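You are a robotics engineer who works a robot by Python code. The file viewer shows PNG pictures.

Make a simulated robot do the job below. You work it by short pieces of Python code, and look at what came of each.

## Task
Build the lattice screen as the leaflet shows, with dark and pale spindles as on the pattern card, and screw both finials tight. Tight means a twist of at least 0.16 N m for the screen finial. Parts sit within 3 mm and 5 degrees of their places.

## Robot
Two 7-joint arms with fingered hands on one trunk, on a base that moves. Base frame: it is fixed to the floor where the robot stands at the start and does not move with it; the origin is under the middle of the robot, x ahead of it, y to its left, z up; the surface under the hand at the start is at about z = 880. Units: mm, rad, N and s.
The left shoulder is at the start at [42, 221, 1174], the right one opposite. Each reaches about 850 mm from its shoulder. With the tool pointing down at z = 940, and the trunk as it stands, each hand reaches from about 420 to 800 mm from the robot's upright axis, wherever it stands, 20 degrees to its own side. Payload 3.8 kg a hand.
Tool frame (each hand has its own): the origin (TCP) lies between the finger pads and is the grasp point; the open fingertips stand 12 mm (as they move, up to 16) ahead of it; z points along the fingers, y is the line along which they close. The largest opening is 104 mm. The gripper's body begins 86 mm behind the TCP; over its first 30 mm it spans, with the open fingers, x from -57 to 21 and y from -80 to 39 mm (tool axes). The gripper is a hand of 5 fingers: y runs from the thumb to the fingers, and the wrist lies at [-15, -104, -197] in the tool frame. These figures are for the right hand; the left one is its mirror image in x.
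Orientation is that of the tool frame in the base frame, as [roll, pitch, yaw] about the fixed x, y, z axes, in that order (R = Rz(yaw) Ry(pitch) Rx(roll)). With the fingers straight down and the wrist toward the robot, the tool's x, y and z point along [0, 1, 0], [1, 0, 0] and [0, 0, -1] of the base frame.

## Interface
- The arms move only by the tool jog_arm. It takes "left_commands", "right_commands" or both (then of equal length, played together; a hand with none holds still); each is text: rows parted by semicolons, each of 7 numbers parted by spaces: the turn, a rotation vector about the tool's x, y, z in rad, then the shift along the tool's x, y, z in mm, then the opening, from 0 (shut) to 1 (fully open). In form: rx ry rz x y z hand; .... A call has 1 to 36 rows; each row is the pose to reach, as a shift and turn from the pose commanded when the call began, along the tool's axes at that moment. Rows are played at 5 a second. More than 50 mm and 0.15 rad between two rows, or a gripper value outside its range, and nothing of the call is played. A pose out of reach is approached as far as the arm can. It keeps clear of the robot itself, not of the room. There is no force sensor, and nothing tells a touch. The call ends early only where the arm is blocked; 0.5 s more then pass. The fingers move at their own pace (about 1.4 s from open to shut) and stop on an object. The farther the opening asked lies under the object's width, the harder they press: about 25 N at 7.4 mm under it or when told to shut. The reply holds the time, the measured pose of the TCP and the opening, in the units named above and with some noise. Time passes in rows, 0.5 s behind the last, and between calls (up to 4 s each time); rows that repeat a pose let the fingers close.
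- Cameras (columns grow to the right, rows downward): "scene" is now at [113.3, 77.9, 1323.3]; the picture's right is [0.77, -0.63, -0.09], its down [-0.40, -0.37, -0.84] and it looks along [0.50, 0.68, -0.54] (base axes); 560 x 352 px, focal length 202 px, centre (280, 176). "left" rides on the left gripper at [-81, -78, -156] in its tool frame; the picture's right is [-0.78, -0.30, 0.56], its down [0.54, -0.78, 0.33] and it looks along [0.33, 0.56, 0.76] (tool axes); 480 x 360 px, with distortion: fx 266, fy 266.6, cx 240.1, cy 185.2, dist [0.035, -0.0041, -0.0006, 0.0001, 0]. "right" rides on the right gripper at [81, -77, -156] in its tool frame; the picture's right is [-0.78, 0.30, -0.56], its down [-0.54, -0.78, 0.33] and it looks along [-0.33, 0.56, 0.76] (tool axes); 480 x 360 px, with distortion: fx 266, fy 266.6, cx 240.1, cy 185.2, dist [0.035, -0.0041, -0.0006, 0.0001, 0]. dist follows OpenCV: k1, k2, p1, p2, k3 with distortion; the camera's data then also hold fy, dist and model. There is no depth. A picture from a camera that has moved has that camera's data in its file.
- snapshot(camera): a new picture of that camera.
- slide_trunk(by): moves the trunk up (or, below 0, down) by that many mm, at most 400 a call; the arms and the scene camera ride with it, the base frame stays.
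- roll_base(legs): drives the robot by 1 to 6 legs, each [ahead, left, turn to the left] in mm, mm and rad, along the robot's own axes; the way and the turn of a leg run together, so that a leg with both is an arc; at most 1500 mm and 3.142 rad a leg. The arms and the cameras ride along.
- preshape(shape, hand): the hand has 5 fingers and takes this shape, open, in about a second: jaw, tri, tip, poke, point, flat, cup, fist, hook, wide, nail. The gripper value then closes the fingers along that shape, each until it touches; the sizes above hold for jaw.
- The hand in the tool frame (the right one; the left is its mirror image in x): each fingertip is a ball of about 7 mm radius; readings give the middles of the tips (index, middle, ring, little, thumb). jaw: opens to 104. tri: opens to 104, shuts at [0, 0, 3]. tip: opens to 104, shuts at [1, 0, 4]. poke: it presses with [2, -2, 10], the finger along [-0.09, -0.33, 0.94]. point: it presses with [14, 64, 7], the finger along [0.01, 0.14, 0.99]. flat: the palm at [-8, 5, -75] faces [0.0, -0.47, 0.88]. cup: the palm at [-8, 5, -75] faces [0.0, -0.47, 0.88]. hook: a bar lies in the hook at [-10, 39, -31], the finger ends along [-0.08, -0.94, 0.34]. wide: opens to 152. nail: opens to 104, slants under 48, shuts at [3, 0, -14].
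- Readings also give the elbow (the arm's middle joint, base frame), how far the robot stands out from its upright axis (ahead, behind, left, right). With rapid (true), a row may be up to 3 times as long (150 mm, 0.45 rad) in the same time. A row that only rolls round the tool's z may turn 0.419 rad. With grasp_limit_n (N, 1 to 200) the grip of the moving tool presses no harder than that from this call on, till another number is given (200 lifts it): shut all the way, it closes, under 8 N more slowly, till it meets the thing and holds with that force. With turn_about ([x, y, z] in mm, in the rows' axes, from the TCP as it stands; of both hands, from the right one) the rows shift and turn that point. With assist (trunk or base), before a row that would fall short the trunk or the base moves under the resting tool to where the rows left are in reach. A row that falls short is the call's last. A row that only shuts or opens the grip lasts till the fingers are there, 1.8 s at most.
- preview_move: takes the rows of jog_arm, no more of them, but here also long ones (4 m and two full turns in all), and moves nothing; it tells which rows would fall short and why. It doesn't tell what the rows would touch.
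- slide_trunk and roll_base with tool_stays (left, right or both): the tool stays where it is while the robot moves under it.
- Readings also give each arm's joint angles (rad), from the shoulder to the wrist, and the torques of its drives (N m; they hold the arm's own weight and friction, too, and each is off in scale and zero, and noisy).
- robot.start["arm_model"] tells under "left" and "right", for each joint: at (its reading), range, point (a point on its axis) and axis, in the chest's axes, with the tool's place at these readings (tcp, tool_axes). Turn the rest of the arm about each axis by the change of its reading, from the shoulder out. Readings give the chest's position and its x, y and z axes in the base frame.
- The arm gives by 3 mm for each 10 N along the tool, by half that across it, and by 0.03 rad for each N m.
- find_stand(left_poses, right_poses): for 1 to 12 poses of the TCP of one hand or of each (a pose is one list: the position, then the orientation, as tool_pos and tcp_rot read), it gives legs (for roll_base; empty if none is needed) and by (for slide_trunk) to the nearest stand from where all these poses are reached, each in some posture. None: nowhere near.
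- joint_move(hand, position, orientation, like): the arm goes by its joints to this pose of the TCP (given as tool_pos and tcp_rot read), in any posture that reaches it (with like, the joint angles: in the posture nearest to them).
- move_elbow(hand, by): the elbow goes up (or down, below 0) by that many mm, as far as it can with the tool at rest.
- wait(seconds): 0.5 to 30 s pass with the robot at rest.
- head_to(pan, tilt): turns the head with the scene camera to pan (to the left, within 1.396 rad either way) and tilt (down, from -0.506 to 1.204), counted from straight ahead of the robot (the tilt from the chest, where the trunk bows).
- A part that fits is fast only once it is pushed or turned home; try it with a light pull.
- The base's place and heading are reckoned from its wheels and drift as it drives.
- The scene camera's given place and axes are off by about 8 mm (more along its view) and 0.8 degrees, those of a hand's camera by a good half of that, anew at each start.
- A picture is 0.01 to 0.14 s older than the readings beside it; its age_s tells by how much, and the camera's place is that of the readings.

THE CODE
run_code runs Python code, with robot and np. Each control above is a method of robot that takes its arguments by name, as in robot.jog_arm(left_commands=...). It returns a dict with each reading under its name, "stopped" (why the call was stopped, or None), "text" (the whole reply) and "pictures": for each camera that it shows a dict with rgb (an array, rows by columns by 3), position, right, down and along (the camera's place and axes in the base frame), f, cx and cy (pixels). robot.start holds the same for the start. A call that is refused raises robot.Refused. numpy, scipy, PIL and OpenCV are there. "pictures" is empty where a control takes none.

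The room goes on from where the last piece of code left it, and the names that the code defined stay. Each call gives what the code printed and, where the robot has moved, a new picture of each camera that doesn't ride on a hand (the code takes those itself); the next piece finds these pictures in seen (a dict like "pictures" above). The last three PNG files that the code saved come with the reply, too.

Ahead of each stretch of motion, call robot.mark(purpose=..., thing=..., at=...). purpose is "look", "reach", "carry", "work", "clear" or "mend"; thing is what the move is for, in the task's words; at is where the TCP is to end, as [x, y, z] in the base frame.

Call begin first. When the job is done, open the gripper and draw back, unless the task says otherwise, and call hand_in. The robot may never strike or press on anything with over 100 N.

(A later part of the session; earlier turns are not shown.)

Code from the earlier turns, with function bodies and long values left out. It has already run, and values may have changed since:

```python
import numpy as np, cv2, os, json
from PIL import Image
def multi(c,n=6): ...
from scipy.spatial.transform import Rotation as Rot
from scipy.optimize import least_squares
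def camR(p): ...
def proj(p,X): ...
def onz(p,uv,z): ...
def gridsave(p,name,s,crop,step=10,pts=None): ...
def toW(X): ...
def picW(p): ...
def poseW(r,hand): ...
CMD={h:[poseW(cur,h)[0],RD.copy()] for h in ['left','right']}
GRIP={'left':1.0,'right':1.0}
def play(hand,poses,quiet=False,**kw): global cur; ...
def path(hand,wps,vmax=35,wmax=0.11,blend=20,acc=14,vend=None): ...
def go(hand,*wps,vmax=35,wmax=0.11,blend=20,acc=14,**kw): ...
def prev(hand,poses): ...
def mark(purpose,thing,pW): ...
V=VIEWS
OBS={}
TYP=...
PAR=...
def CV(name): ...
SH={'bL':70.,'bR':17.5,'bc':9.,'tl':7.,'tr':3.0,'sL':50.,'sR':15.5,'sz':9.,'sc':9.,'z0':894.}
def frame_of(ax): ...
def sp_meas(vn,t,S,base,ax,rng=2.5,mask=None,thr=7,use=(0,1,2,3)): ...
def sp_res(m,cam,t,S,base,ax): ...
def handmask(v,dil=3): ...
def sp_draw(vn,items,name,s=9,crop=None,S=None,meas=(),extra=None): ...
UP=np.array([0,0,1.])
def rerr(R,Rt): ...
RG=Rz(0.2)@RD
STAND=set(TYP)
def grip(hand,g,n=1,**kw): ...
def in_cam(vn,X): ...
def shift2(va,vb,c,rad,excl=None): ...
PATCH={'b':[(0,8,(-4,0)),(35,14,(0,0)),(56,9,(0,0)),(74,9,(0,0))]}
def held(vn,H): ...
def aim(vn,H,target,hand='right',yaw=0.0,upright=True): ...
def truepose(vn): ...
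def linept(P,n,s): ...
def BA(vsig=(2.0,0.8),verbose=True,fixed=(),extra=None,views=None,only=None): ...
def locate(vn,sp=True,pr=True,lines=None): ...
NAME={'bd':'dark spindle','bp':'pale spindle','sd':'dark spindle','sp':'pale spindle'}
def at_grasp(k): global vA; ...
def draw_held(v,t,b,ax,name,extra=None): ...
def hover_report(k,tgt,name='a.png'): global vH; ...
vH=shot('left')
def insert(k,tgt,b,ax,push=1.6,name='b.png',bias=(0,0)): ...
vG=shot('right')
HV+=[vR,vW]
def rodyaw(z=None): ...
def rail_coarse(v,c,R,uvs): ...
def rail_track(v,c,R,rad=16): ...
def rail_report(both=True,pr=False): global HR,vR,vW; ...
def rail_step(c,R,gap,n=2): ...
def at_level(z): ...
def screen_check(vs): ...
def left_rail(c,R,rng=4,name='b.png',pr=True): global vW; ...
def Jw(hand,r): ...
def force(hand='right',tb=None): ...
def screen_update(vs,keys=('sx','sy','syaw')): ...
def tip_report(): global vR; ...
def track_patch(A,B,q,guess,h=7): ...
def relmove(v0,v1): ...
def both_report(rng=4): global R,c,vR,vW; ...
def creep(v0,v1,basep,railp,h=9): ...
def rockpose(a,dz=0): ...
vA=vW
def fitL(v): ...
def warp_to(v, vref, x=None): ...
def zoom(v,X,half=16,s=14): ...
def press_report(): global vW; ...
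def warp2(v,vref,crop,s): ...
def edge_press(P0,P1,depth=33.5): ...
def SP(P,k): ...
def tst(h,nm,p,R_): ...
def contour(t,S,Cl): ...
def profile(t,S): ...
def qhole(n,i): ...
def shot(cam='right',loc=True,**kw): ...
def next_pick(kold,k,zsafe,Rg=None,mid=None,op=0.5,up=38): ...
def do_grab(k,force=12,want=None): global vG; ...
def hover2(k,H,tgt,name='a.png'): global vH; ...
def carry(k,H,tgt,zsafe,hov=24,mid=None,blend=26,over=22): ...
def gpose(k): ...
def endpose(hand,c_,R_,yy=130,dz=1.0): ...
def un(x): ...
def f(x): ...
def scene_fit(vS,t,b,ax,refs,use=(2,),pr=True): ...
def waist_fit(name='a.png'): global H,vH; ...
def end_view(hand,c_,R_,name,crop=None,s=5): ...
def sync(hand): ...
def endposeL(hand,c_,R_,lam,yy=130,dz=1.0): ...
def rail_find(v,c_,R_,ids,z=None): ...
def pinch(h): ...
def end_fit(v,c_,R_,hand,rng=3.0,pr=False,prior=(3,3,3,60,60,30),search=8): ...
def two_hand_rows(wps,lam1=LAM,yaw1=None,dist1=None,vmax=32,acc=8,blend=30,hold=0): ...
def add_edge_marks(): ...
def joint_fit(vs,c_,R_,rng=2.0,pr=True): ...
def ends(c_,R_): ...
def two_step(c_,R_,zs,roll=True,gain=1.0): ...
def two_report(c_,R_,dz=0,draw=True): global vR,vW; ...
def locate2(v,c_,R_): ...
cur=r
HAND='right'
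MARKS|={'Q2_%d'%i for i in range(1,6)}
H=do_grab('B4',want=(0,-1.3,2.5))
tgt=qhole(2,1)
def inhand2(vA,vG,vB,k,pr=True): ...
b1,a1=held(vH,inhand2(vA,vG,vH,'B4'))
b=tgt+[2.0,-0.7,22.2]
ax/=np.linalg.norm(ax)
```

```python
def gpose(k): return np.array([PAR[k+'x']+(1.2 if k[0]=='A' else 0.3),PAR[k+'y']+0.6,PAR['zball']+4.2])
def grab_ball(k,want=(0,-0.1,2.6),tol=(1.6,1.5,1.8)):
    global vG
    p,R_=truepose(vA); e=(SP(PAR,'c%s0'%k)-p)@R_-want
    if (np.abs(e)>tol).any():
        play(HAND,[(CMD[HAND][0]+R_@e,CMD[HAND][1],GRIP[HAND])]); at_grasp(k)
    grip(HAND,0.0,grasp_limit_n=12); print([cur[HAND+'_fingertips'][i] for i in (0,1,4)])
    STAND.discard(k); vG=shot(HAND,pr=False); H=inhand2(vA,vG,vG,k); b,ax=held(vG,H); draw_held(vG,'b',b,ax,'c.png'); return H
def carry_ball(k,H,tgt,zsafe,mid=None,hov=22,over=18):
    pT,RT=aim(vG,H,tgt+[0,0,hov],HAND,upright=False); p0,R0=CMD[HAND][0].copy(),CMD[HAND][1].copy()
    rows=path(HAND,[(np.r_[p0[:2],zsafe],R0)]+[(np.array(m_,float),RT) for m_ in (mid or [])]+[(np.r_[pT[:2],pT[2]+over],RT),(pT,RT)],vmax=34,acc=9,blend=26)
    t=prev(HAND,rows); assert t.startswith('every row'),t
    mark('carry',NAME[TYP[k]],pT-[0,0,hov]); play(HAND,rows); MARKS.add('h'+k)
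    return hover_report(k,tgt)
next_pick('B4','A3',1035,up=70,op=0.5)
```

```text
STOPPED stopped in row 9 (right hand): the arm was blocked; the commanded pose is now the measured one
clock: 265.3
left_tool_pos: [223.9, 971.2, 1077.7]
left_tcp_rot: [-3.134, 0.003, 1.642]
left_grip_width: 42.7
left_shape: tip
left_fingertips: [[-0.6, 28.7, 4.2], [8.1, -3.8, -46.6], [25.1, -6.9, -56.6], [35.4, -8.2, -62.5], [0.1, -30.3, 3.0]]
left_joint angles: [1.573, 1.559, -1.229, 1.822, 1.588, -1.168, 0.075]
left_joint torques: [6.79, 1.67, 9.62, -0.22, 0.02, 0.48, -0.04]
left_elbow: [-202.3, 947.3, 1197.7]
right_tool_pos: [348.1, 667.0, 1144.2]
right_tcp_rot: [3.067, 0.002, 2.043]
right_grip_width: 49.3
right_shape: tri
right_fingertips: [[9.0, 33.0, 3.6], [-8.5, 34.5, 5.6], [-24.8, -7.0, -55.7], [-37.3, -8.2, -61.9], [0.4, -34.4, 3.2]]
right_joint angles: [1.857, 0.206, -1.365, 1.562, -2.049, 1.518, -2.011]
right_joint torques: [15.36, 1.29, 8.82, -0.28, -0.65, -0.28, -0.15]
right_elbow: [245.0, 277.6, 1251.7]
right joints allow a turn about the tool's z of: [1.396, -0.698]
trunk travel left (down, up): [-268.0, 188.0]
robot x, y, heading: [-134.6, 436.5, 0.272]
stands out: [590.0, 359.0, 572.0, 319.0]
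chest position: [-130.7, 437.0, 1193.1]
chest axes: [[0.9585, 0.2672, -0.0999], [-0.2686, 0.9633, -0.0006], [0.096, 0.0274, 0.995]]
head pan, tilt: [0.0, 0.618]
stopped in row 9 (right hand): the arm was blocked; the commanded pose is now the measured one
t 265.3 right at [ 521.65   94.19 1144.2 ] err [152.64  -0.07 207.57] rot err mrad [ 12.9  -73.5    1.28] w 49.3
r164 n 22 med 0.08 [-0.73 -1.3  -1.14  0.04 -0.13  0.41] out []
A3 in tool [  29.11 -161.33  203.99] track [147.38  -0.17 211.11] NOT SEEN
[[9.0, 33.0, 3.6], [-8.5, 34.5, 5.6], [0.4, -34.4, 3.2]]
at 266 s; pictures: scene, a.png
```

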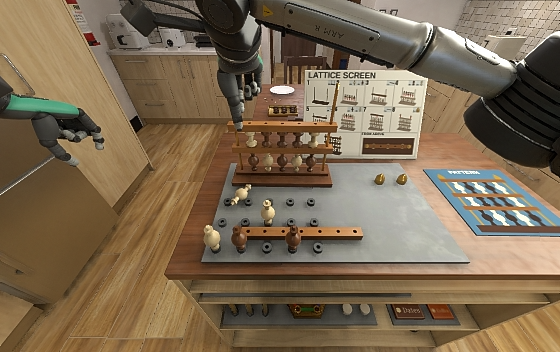

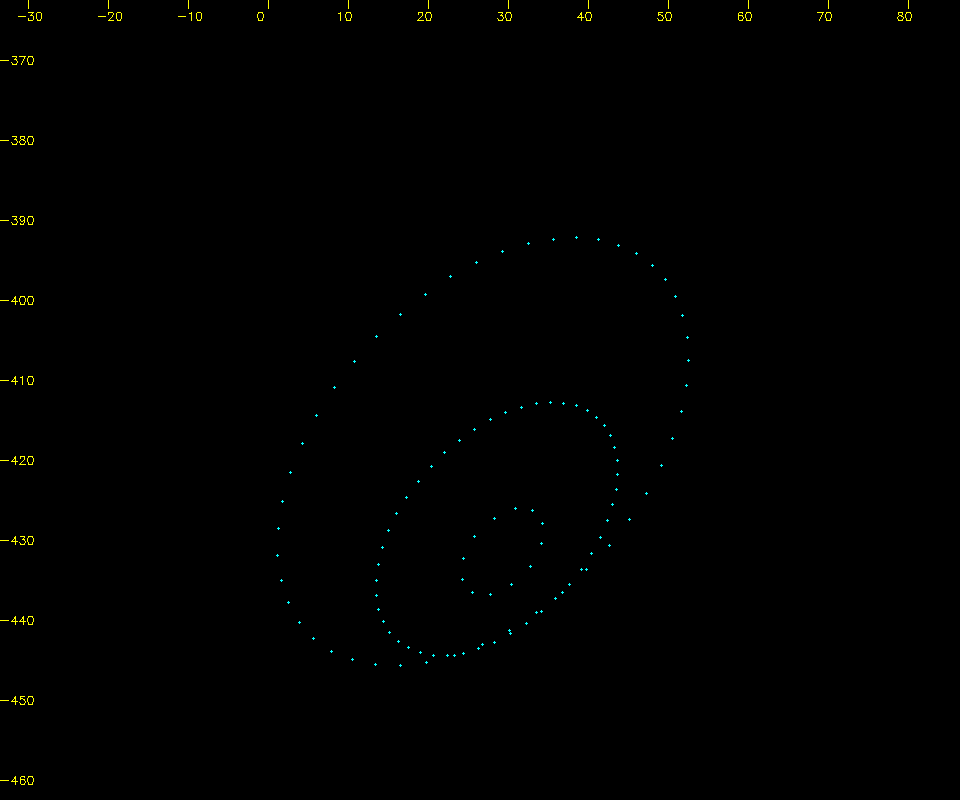

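```python
vR=shot('right'); vW=shot('left'); vS=shot('scene',loc=False)
def model_pts():
    P=[linept(PAR,n,z) for n in ('DL','DR') for z in range(0,263,12)]+[linept(PAR,'SF',y) for y in range(-146,147,12)]+[linept(PAR,'PF',y) for y in range(-154,155,14)]
    return np.array(P+[qhole(2,i) for i in range(7)]+[qhole(1,i) for i in (0,6)])
gridsave(V[vR],'a.png',2.5,(0,0,480,360),20,proj(CV(vR),model_pts()))
gridsave(V[vS],'b.png',8,(195,75,365,230),10,proj(CV(vS),model_pts()))
gridsave(V[vW],'c.png',2.5,(0,0,480,360),20,proj(CV(vW),model_pts()))
print([k for (w,k) in OBS if w==vR])
```

```text
r165 n 23 med 0.06 [-0.45 -1.39 -1.12 -0.05 -0.5   0.33] out []
l166 n 9 med 0.09 [-0.46  0.09 -0.7   0.15 -0.18  0.02] out []
['hB3', 'hB4', 'hC1', 'hC2', 'hC3', 'hC4', 'L:SF:78', 'L:SF:104', 'L:SF:130', 'L:ML:-160', 'L:ML:-120', 'L:ML:-80', 'L:ML:-40', 'L:ML:0', 'L:ML:40', 'L:ML:80', 'L:MB:-400', 'L:MB:-340', 'L:MB:170', 'L:DL:15', 'L:DL:27', 'L:DL:195', 'L:DL:219']
at 266 s; pictures: a.png, b.png, c.png
```

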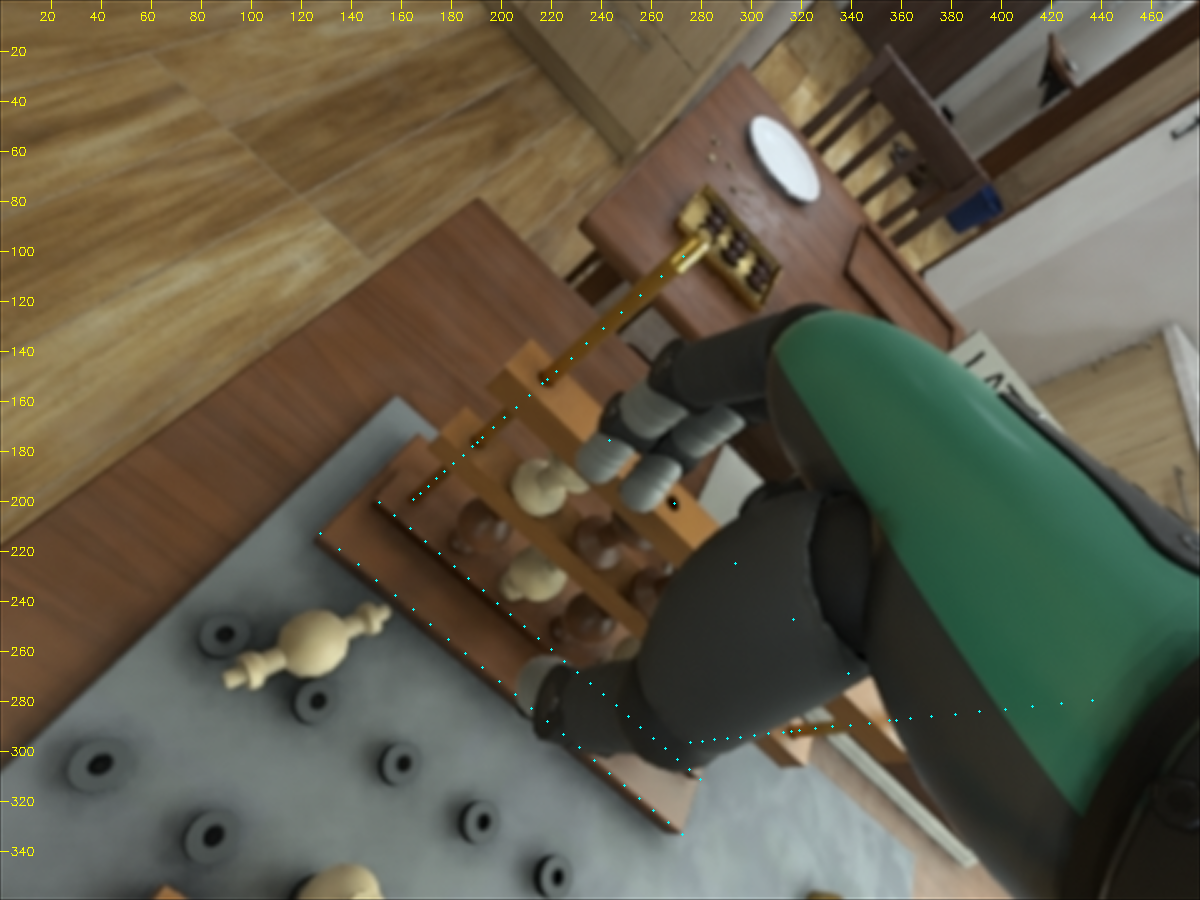

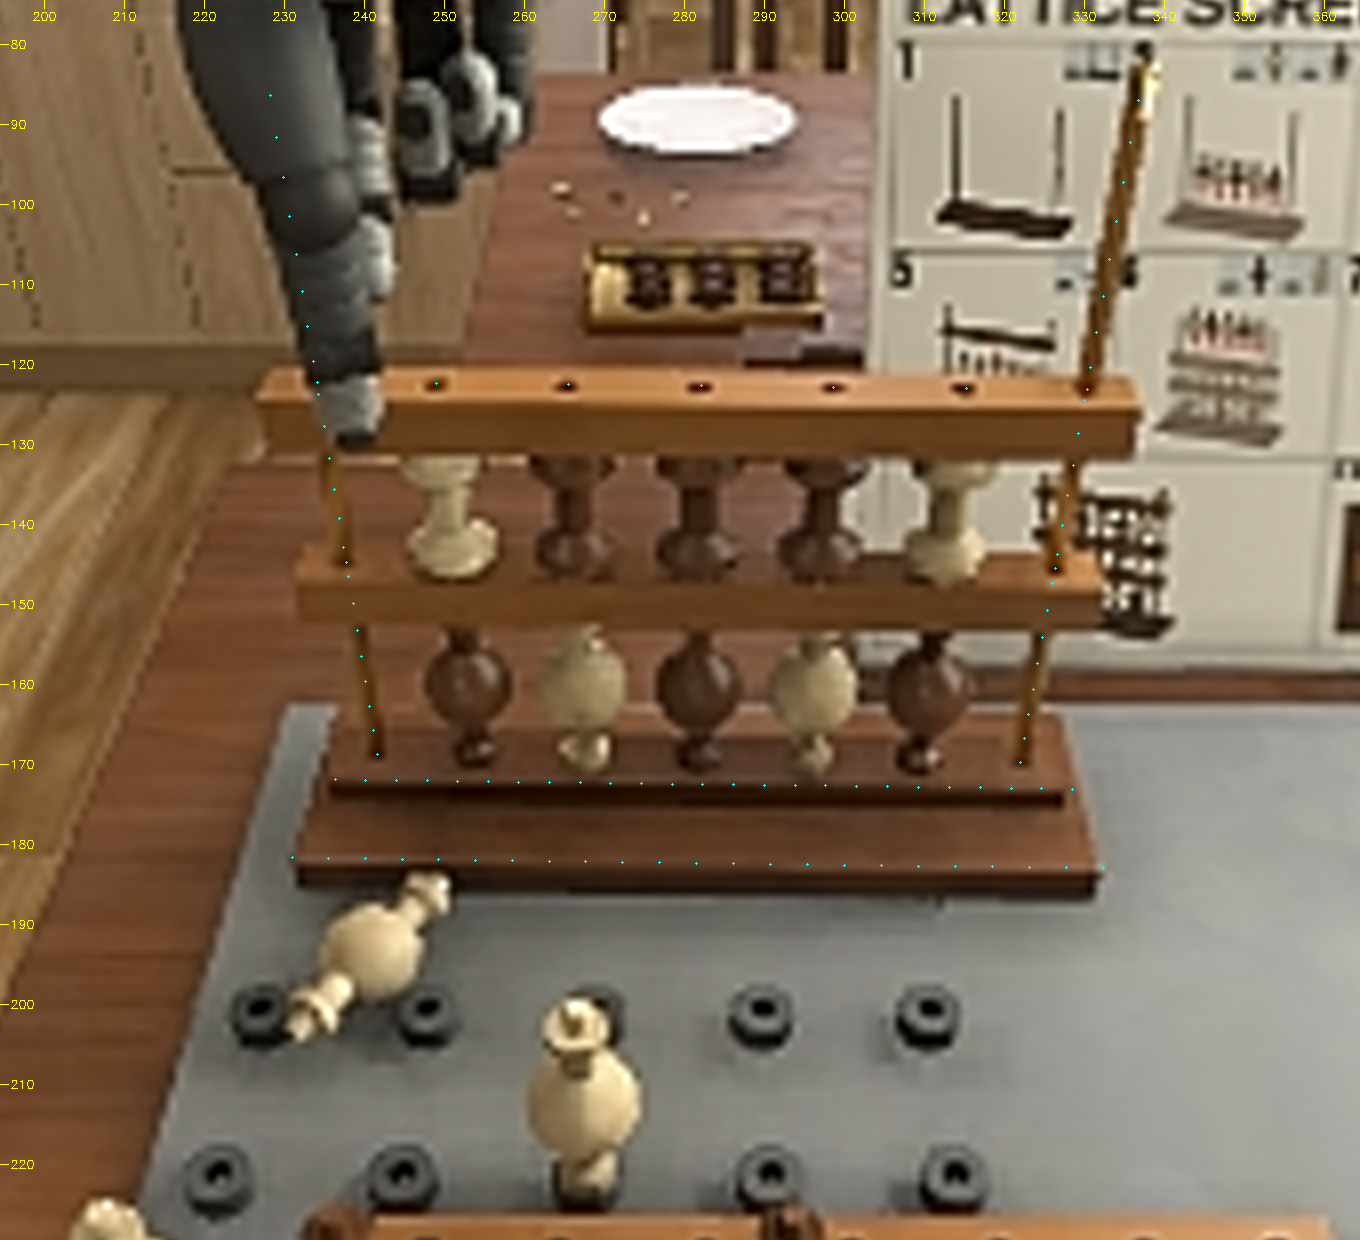

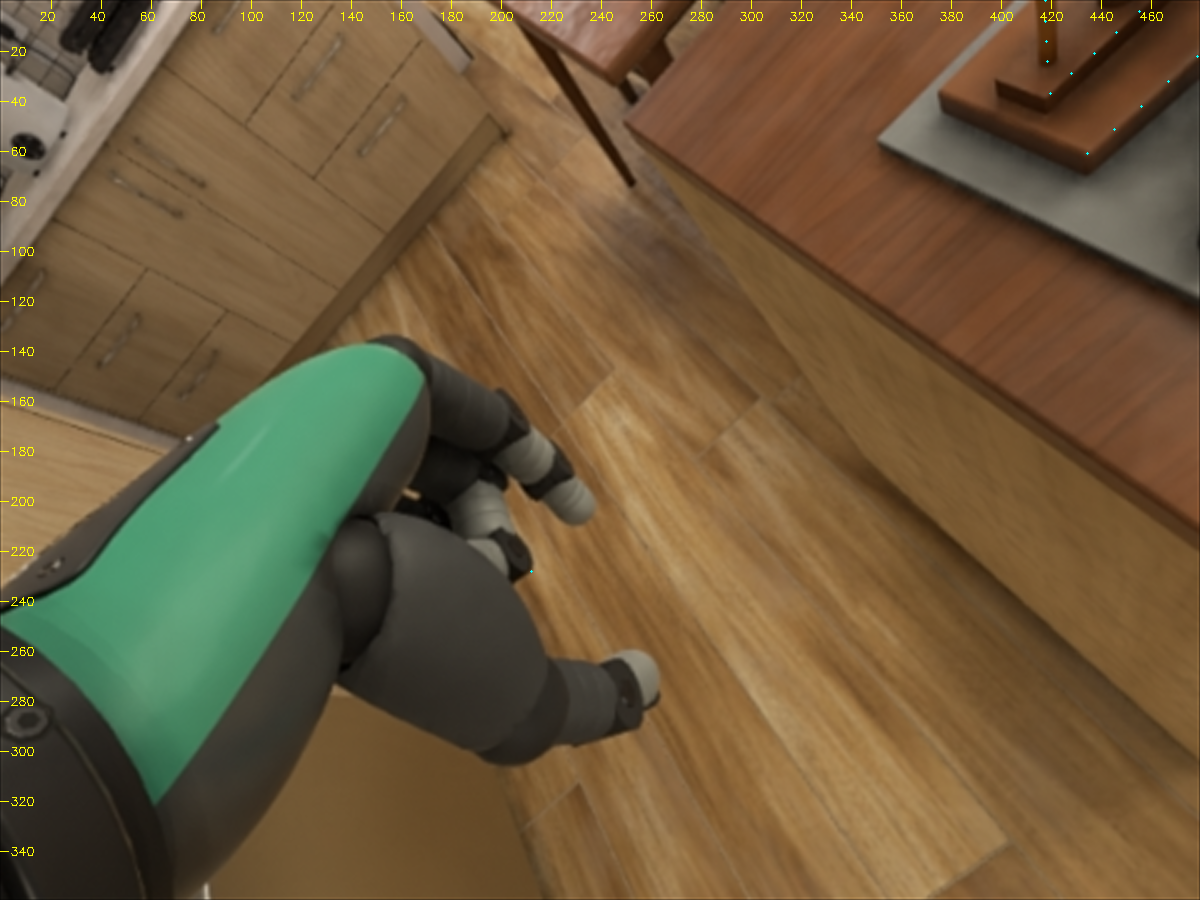

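```python
import re
def sync_full(hand,dirs):
    tip=np.array(cur[hand+'_fingertips']); rng=np.random.default_rng(1); A=[];B=[]
    p0,R0=poseW(cur,hand)
    for dW in dirs:
        for j in range(3):
            d=(np.array(dW)+rng.uniform(-2,2,3))@R0
            t=robot.preview_move(**{hand+'_commands':'0 0 0 %.3f %.3f %.3f %.3f'%(*d,GRIP[hand])})['text']
            if not t.startswith('every'): continue
            T_=np.array([toW(q) for q in eval(re.search(r'\[\[.*\]\]',t).group(0))]); A+=list(tip+d); B+=list(T_)
    A=np.array(A);B=np.array(B); Rr,_=Rot.align_vectors(B-B.mean(0),A-A.mean(0)); Rr=Rr.as_matrix(); p=B.mean(0)-Rr@A.mean(0)
    print(hand,len(A),'cmd-measured',p-p0,rerr(Rr,R0)*1000,'rms',np.std(A@Rr.T+p-B)); CMD[hand]=[p,Rr]
sync_full('right',[(0,0,0),(-120,0,0),(0,-250,0),(0,0,-180),(60,-200,-150),(-100,30,-180)])
CMD['left']=CMD['left']; GRIP['right']=0.5
for i in (1,2,3,4,5): MARKS.add('Q2_%d'%i)
locate(vR,pr=False); BA(views=[vR,vW],only=['sx','sy','syaw'])
# fallen spindle
cam=CV(vR); ball=onz(cam,np.array([125.7,257.0]),903); e1=onz(cam,np.array([155.5,244.0]),899); e2=onz(cam,np.array([90.5,271.5]),907); print(ball,e1,e2)
for i in range(6): PAR['%s/%d'%(vS,i)]=0.
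cs=CV(vS); print(onz(cs,np.array([240.8,193.0]),903))
def fit_free(vs,t,b,ax,use=(0,1,2,3),zball=None,rng=2.5):
    F=frame_of(ax); L2=SH[t+'L']/2; c0=b+ax*L2
    def pose(x): a=F@np.array([x[3]/50,x[4]/50,1]); a/=np.linalg.norm(a); return c0+x[:3]-a*L2,a
    x=np.zeros(5)
    for it in range(4):
        ms=[sp_meas(v,t,SH,*pose(x),rng=rng if it<2 else 1.5,mask=None,use=use) for v in vs]
        def f(x):
            b_,a_=pose(x); return np.concatenate([sp_res(m,CV(v),t,SH,b_,a_)*m['w']/0.4 for m,v in zip(ms,vs)]+[[0. if zball is None else (c0[2]+x[2]-zball)/0.3],x/10])
        x=least_squares(f,x+1e-6,loss='cauchy',f_scale=1.0).x
    return pose(x),ms
axF=(e2-e1)/np.linalg.norm(e2-e1); (bF,axF),ms=fit_free([vR,vS],'b',ball-axF*35.15,axF,zball=903.3); print('ball',bF+axF*35.15,'axis',axF)
a=sp_draw(vR,[('b',bF,axF)],None,8,(70,220,180,300),meas=ms[:1]); b_=sp_draw(vS,[('b',bF,axF)],None,16,(218,175,273,215),meas=ms[1:])
Image.fromarray(np.concatenate([a,b_],1)).save('a.png')
```

```text
right 90 cmd-measured [-5.05 -0.74  4.23] [ 1.77 -1.38 -1.71] rms 0.6458787092265876
sx=623.80(1.08)  sy=2.47(0.28)  syaw=-5.79(9.43)
l166 n 9 med 0.01 [-0.36  0.05 -0.97 -0.13 -0.19 -0.01] out []
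r165 n 23 med 0.06 [-1.07 -0.94 -0.94  0.12 -0.27  0.13] out []
[527.8  117.55 903.  ] [568.37  96.11 899.  ] [489.18 139.06 907.  ]
[530.8  119.65 903.  ]
ball [527.08 118.62 904.22] axis [-0.88  0.47  0.02]
at 266 s; pictures: scene, a.png
```

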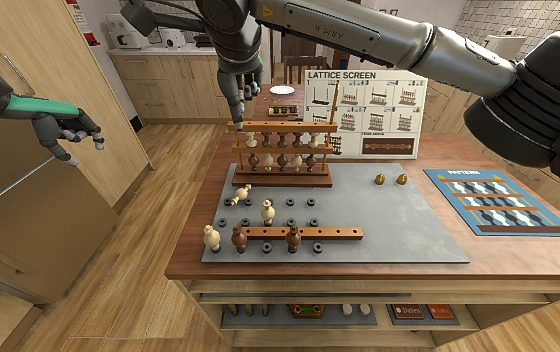

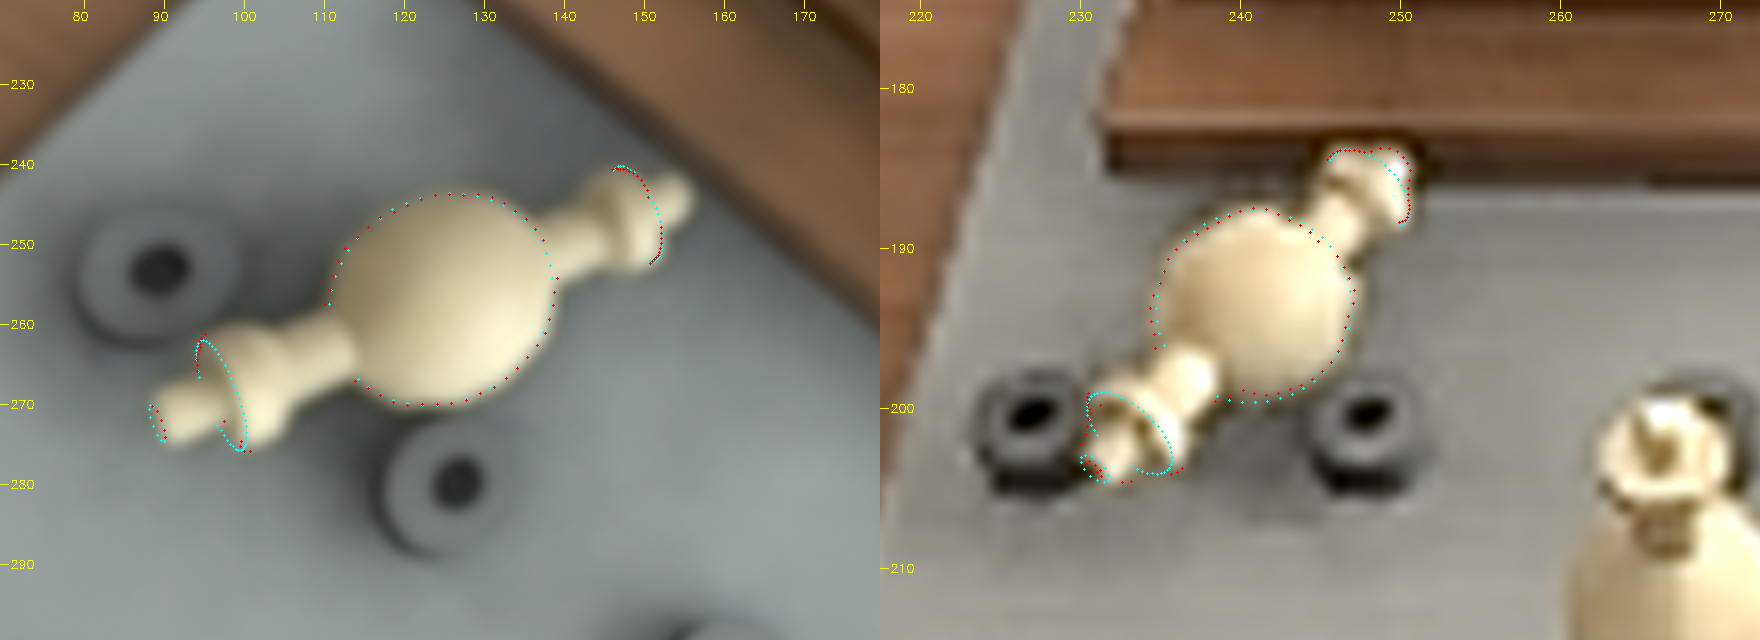

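```python
import inspect
fns=[k for k,v in globals().items() if inspect.isfunction(v) and v.__module__ in ('__main__',None,'builtins') or (inspect.isfunction(v) and v.__globals__ is globals())]
print(fns[:40])
print({k:round(float(v),2) for k,v in PAR.items() if '/' not in k})
from PIL import Image
ims=[]
for c in ['scene','right','left']:
    r=robot.snapshot(camera=c); im=Image.fromarray(r['pictures'][c]['rgb']); im.resize((im.width*2,im.height*2),Image.LANCZOS).save(c+'.png')
print(r['text'])
```

```text
['save', 'multi', 'camR', 'proj', 'ray', 'onz', 'tri', 'topview', 'gridsave', 'blob', 'rv', 'fk', 'ik', 'Rz', 'rvf', 'best', 'show', 'toW', 'toB', 'picW', 'poseW', 'rows_of', 'play', 'path', 'go', 'prev', 'mark', 'look', 'addblob', 'g3', 'SP', 'corr', 'CV', 'BA', 'toolpose', 'sharp', 'addtip', 'SP0', 'profile', 'frame_of']
{'sx': 623.8, 'sy': 2.47, 'syaw': -5.79, 'sz': 915.91, 'p': 43.99, 'e': 39.99, 'rz': 906.08, 'R1x': 550.49, 'R1y': -103.28, 'R1a': 12.31, 'R2x': 506.92, 'R2y': -266.87, 'R2a': 12.24, 'R3x': 404.55, 'R3y': -45.8, 'R3a': 11.7, 'mright0': -13.11, 'mright1': 3.75, 'mright2': -4.64, 'mright3': -0.88, 'mright4': 4.76, 'mright5': 3.94, 'mleft0': -0.03, 'mleft1': 4.19, 'mleft2': -1.87, 'mleft3': 2.73, 'mleft4': 2.14, 'mleft5': -5.1, 'mscene0': -9.37, 'mscene1': -9.43, 'mscene2': -7.9, 'mscene3': -1.1, 'mscene4': 6.13, 'mscene5': -1.61, 'fox': -0.22, 'foy': -0.97, 'foz': -0.12, 'A0x': 369.59, 'A0y': -82.51, 'A1x': 368.85, 'A1y': -23.83, 'A2x': 368.28, 'A2y': 35.37, 'A3x': 367.63, 'A3y': 93.94, 'A4x': 367.18, 'A4y': 153.34, 'B0x': 439.69, 'B0y': -81.72, 'B1x': 439.07, 'B1y': -22.75, 'B2x': 438.43, 'B2y': 36.27, 'B3x': 437.61, 'B3y': 95.3, 'B4x': 436.98, 'B4y': 154.34, 'C0x': 509.68, 'C0y': -80.94, 'C1x': 508.94, 'C1y': -21.85, 'C2x': 508.31, 'C2y': 37.25, 'C3x':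 507.67, 'C3y': 96.15, 'C4x': 506.81, 'C4y': 155.18, 'zball': 932.43, 'zcol': 967.39, 'zs1': 939.9, 'zs0': 904.75, 'zh': 897.25, 'sw': 16.21, 'pf': 49.5, 'pb': 47.2, 'pz': 905.04, 'mz': 885.65, 'mly': 183.78, 'mla': 12.46, 'mbx': 698.34, 'pl': 154.5, 'dLx': -2.06, 'dLy': -0.17, 'dRx': 0.82, 'dRy': -0.05, 'dL0x': -0.02, 'dL0y': 0.11, 'dR0x': -0.04, 'dR0y': 0.22, 'Q1x': -0.15, 'Q1y': -0.08, 'Q1a': 4.04, 'Q1z': 90.13, 'Q2x': -0.1, 'Q2y': 0.0, 'Q2a': 0.0, 'Q2z': 160.2}
taken
at 266 s; pictures: scene.png, right.png, left.png
```

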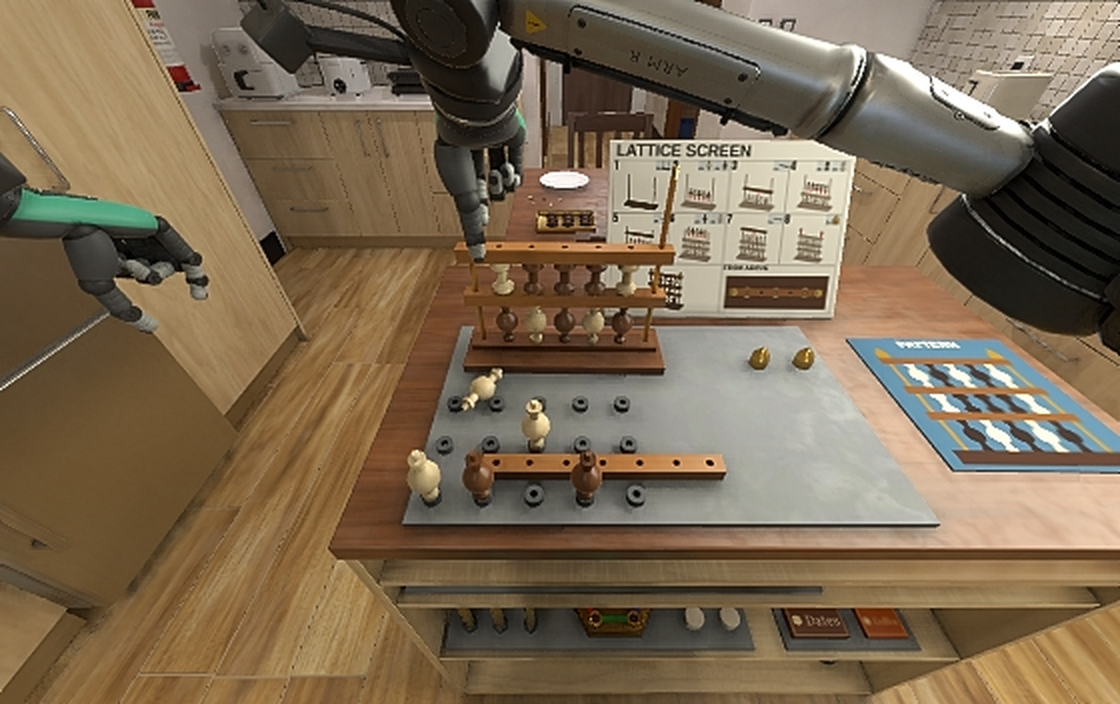

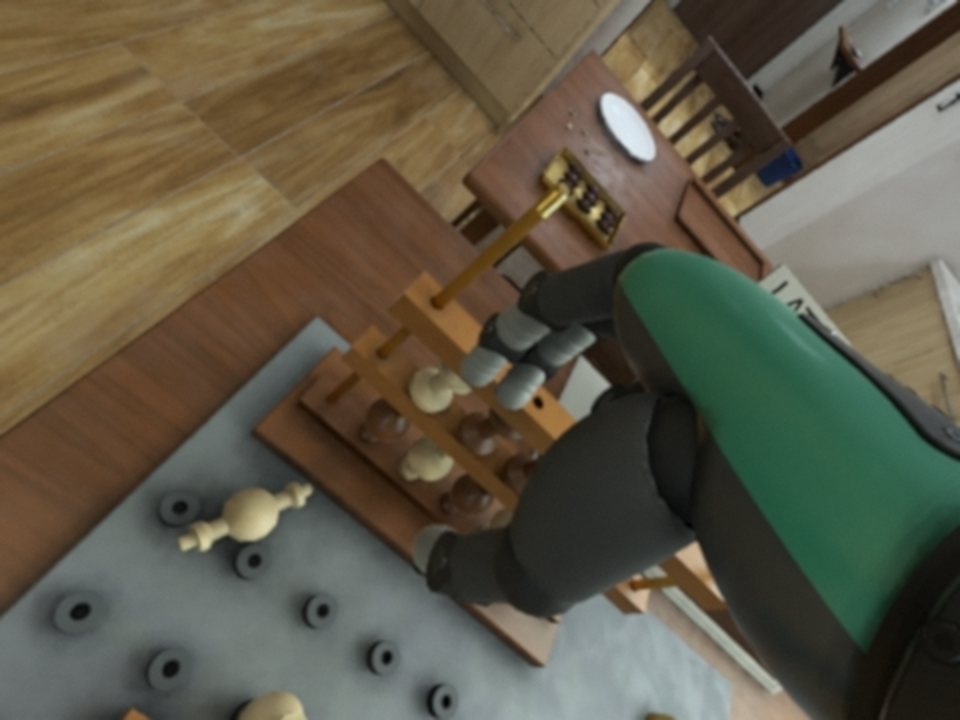

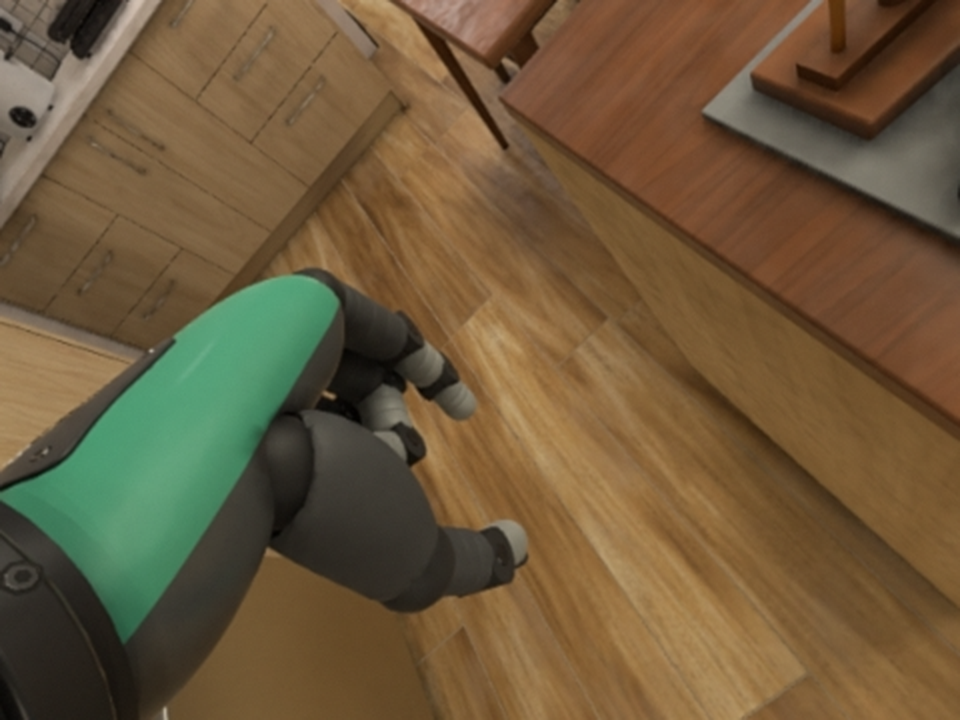

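```python
print(STAND,MARKS,HV[-6:],TYP)
p=picW(multi('scene',8)); im=Image.fromarray(p['rgb'].astype(np.uint8)).crop((410,160,560,245)); im.resize((im.width*7,im.height*7),Image.LANCZOS).save('a.png')
```

```text
{'A3', 'B2', 'A4', 'A1'} {'Q2_1', 'Q2_2', 'hC1', 'R3_0', 'hB1', 'R3_3', 'hC3', 'hA2', 'hB4', 'R3_4', 'hB0', 'R3_5', 'hC2', 'Q2_3', 'Q2_4', 'R3_2', 'R3_6', 'hC4', 'hA0', 'Q2_5', 'R3_1', 'hB3', 'hC0'} ['r116', 'r120', 'l124', 'r158', 'r159', 'r164'] {'A0': 'sd', 'A1': 'bd', 'A2': 'sd', 'A3': 'bd', 'A4': 'bp', 'B0': 'sp', 'B1': 'bd', 'B2': 'bp', 'B3': 'bd', 'B4': 'bp', 'C0': 'bp', 'C1': 'bd', 'C2': 'sp', 'C3': 'bp', 'C4': 'sd'}
at 266 s; pictures: a.png
```

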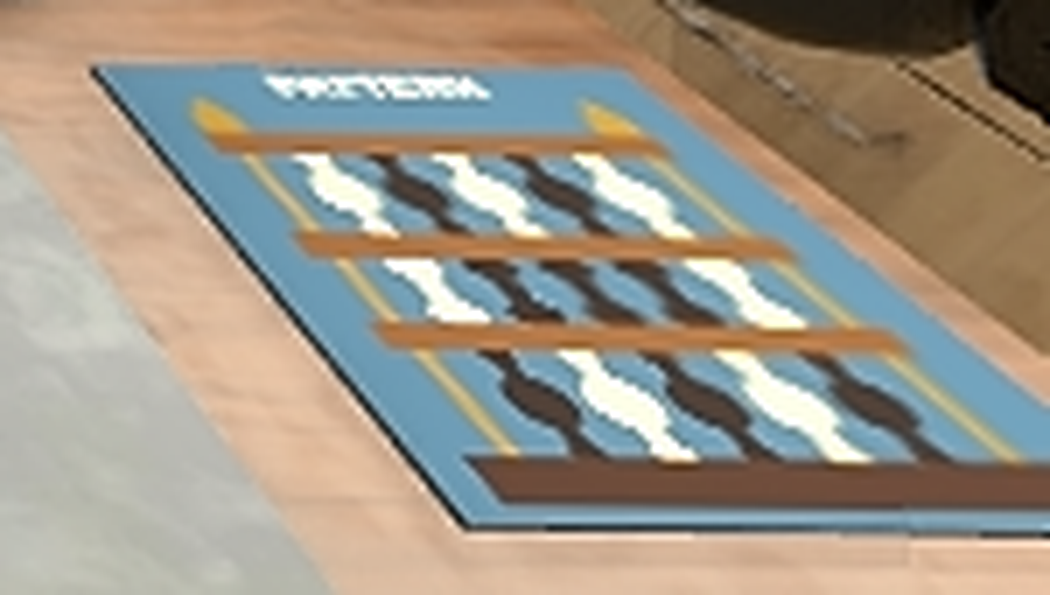

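```python
print(cur['right_fingertips'],cur['right_joint angles'],GRIP,HAND)
k='A4'; G=gpose(k)
rows=path('right',[(np.array([470,120,1125.]),RG),(np.r_[G[:2],1015],RG),(G+[0,0,45],RG)],vmax=34,acc=11,blend=22)
print(len(rows),prev('right',rows))
print(CMD['right'][0],poseW(cur,'right')[0])
```

```text
[[9.0, 33.0, 3.6], [-8.5, 34.5, 5.6], [-24.8, -7.0, -55.7], [-37.3, -8.2, -61.9], [0.4, -34.4, 3.2]] [1.857, 0.206, -1.365, 1.562, -2.049, 1.518, -2.011] {'left': 0.42, 'right': 0.5, 'mid': 0.0} right
11 every row is in reach
right fingertips at the last pose, as now bent (base frame): [[210.0, 707.0, 977.0], [219.0, 691.0, 977.0], [190.0, 658.0, 1037.0], [194.0, 648.0, 1043.0], [153.0, 668.0, 978.0]]
[ 516.6    93.45 1148.43] [ 521.65   94.19 1144.2 ]
at 266 s; pictures: scene
```

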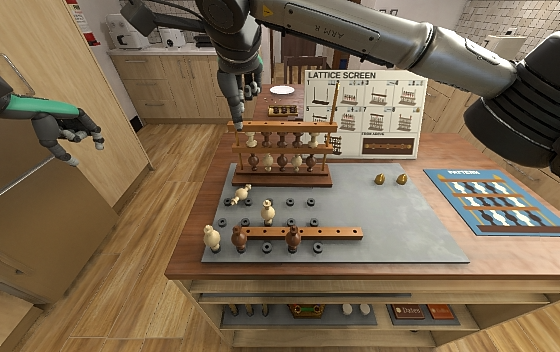

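```python
mark('reach',NAME[TYP[k]],G); play('right',rows)
v=shot('right'); p,R=truepose(v); print(v,'true',p,'cmd',CMD['right'][0],'rot',rerr(R,RG)*1000)
print((SP(PAR,'cA40')-p)@R)
draw_held(v,'b',np.array([PAR[k+'x'],PAR[k+'y'],PAR['zh']]),UP,'a.png')
Image.fromarray(V[v]['rgb'].astype(np.uint8)).resize((960,720)).save('b.png')
```

```text
t 268.9 right at [368.97 154.67 980.1 ] err [ 0.6   0.74 -1.53] rot err mrad [4.58 2.55 0.21] w 52.3
r168 n 23 med 0.11 [-0.36 -0.74 -0.28  0.89 -0.55  0.17] out []
r168 true [369.73 155.24 980.07] cmd [368.38 153.94 981.63] rot [ 3.42  2.06 -1.38]
[-1.55 -2.81 47.64]
at 269 s; pictures: scene, a.png, b.png
```

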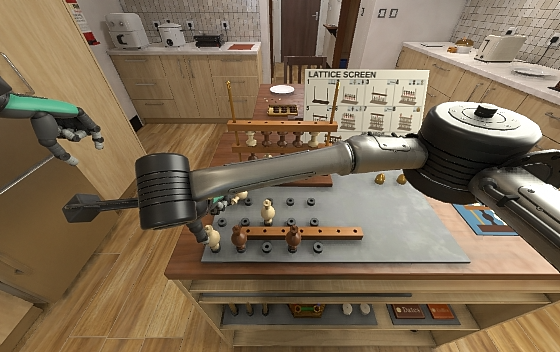

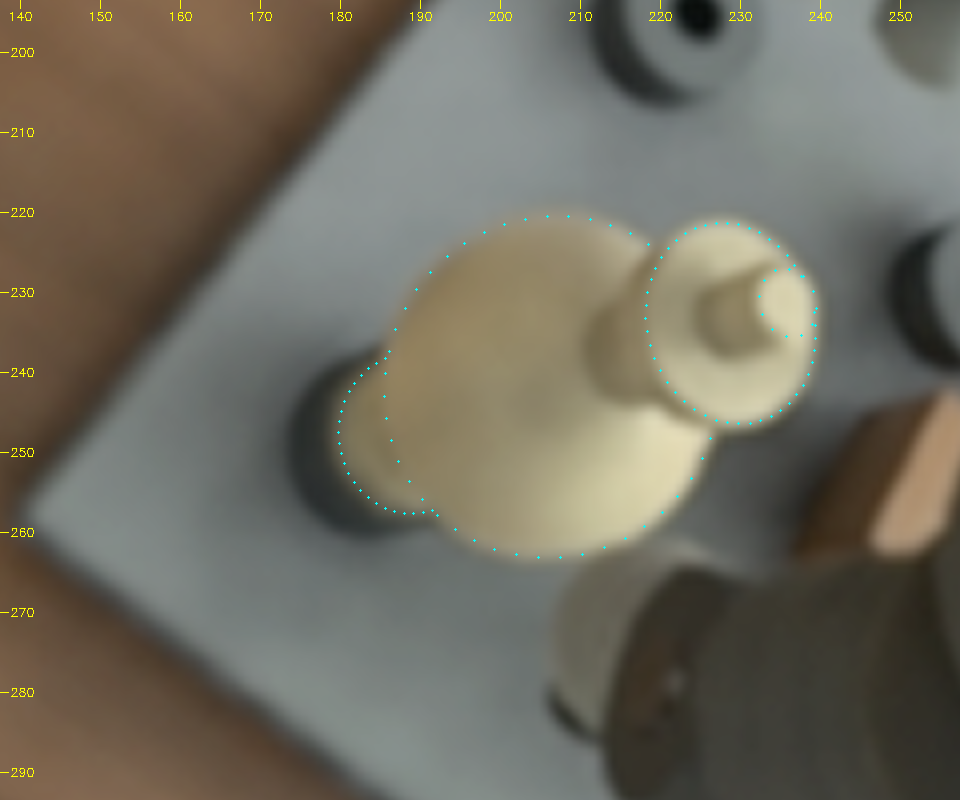

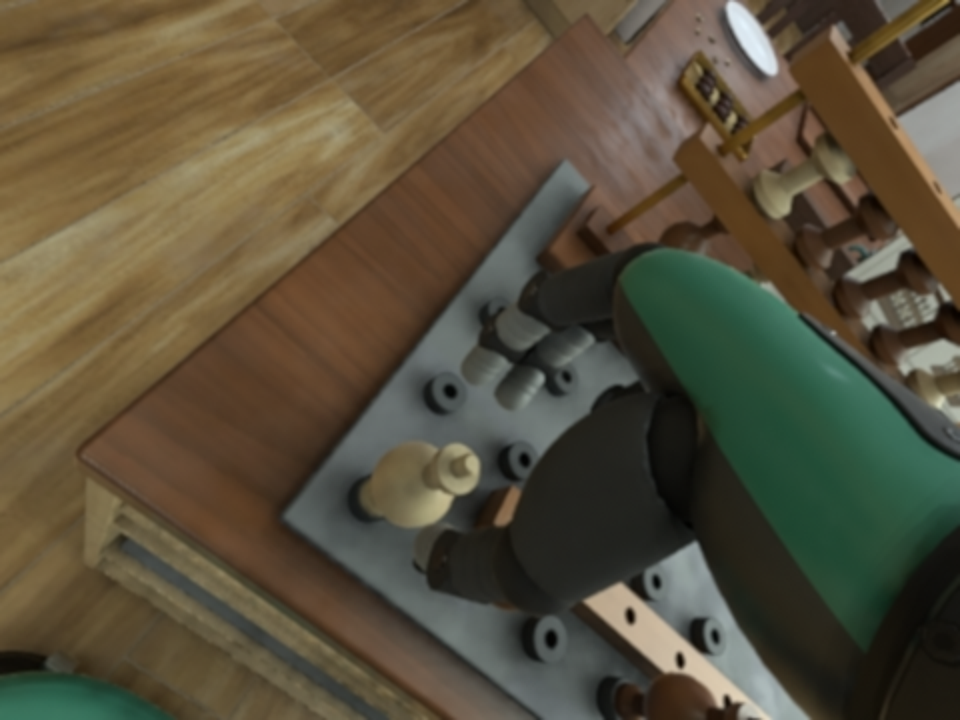

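```python
e=(SP(PAR,'cA40')-p)@R-np.array([0,-0.1,2.6]); G2=CMD['right'][0]+R@e
G2[:2]+=0  # same tracking offset assumed
go('right',(G2+[0,0,18],RG),(G2,RG),vmax=20,acc=9)
d=at_grasp(k)
H=grab_ball(k)
b,ax=held(vG,H); print(b,ax)
```

```text
t 270.2 right at [366.38 152.8  935.2 ] err [ 0.45  0.76 -1.39] rot err mrad [4.58 2.55 0.21] w 52.3
r169 n 20 med 0.10 [-0.46 -0.22 -0.49  0.75 -1.28  0.46] out []
A4 in tool [-0.35  1.    2.54] track [-0.05  1.55 -1.62] seen
t 271.7 right at [367.11 152.08 936.4 ] err [ 1.18  0.04 -0.19] rot err mrad [4.58 2.55 0.21] w 28.0
[[7.8, 20.5, 3.2], [-8.9, 20.5, 2.9], [0.1, -21.8, 3.1]]
grip [[-0.78, -0.14], [0.62, 0.19], [0.46, 0.13], [0.81, -0.25]] since [[0.0, 0.0], [0.0, 0.0], [0.0, 0.0], [0.0, 0.0]] -> foot [-0.65 -0.02] lean mrad [21.26 -0.06]
[366.46 152.71 896.99] [ 0.02 -0.    1.  ]
at 272 s; pictures: scene, c.png
```

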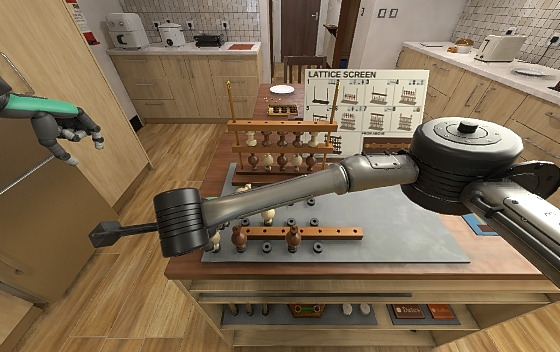

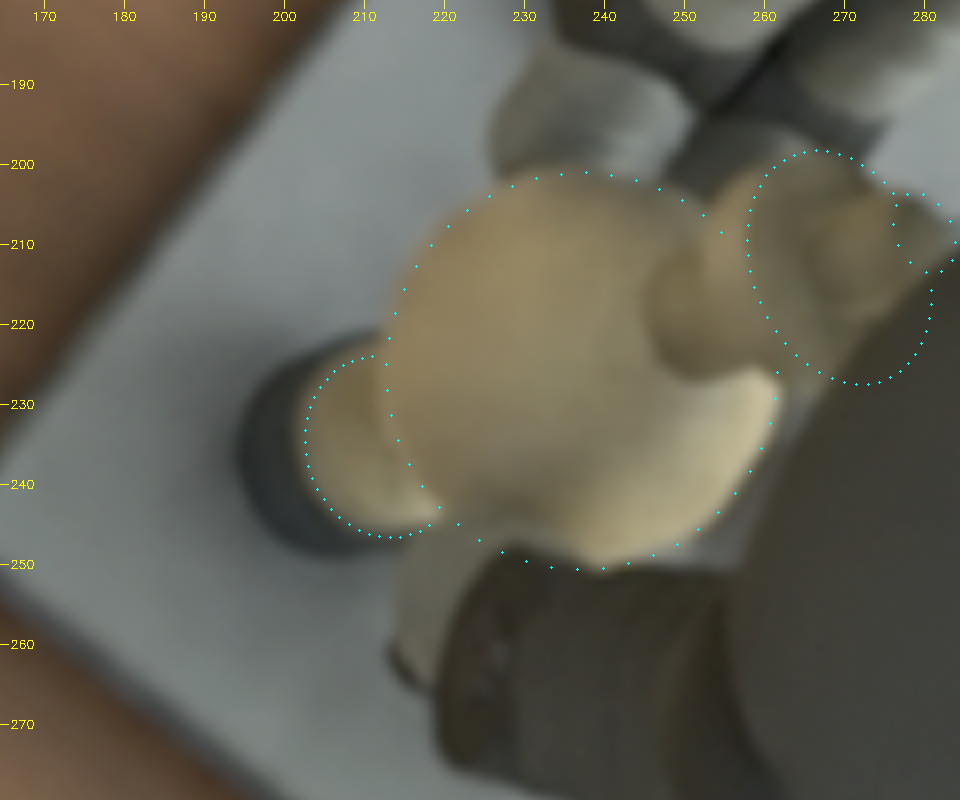

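```python
tgt=qhole(2,1); print(tgt); MARKS.discard('Q2_1')
b,ax=carry_ball(k,H,tgt,1040,mid=[(545,95,1152)])
Image.fromarray(V[vH]['rgb'].astype(np.uint8)).resize((960,720)).save('b.png')
```

```text
[ 624.21   90.46 1076.11]
t 275.3 right at [ 622.01   90.08 1137.3 ] err [-1.67  0.29 -0.4 ] rot err mrad [4.58 2.55 0.21] w 25.2
r171 n 19 med 0.12 [-1.88  1.81 -1.11  0.91 -0.07  0.59] out []
grip [[-0.78, -0.14], [0.62, 0.19], [0.46, 0.13], [0.81, -0.25]] since [[0.42, 0.92], [0.06, 0.15], [-0.24, 0.56], [-0.19, 0.33]] -> foot [-0.26  0.76] lean mrad [12.15 -7.79]
r171 foot-hole [-0.71  0.64 22.71] lean [13.89 -7.96]
target hole seen at [-0.21  0.18  0.  ]
edge fit [-0.53 -0.51 22.74] [10.52  7.07]
at 275 s; pictures: scene, a.png, b.png
```

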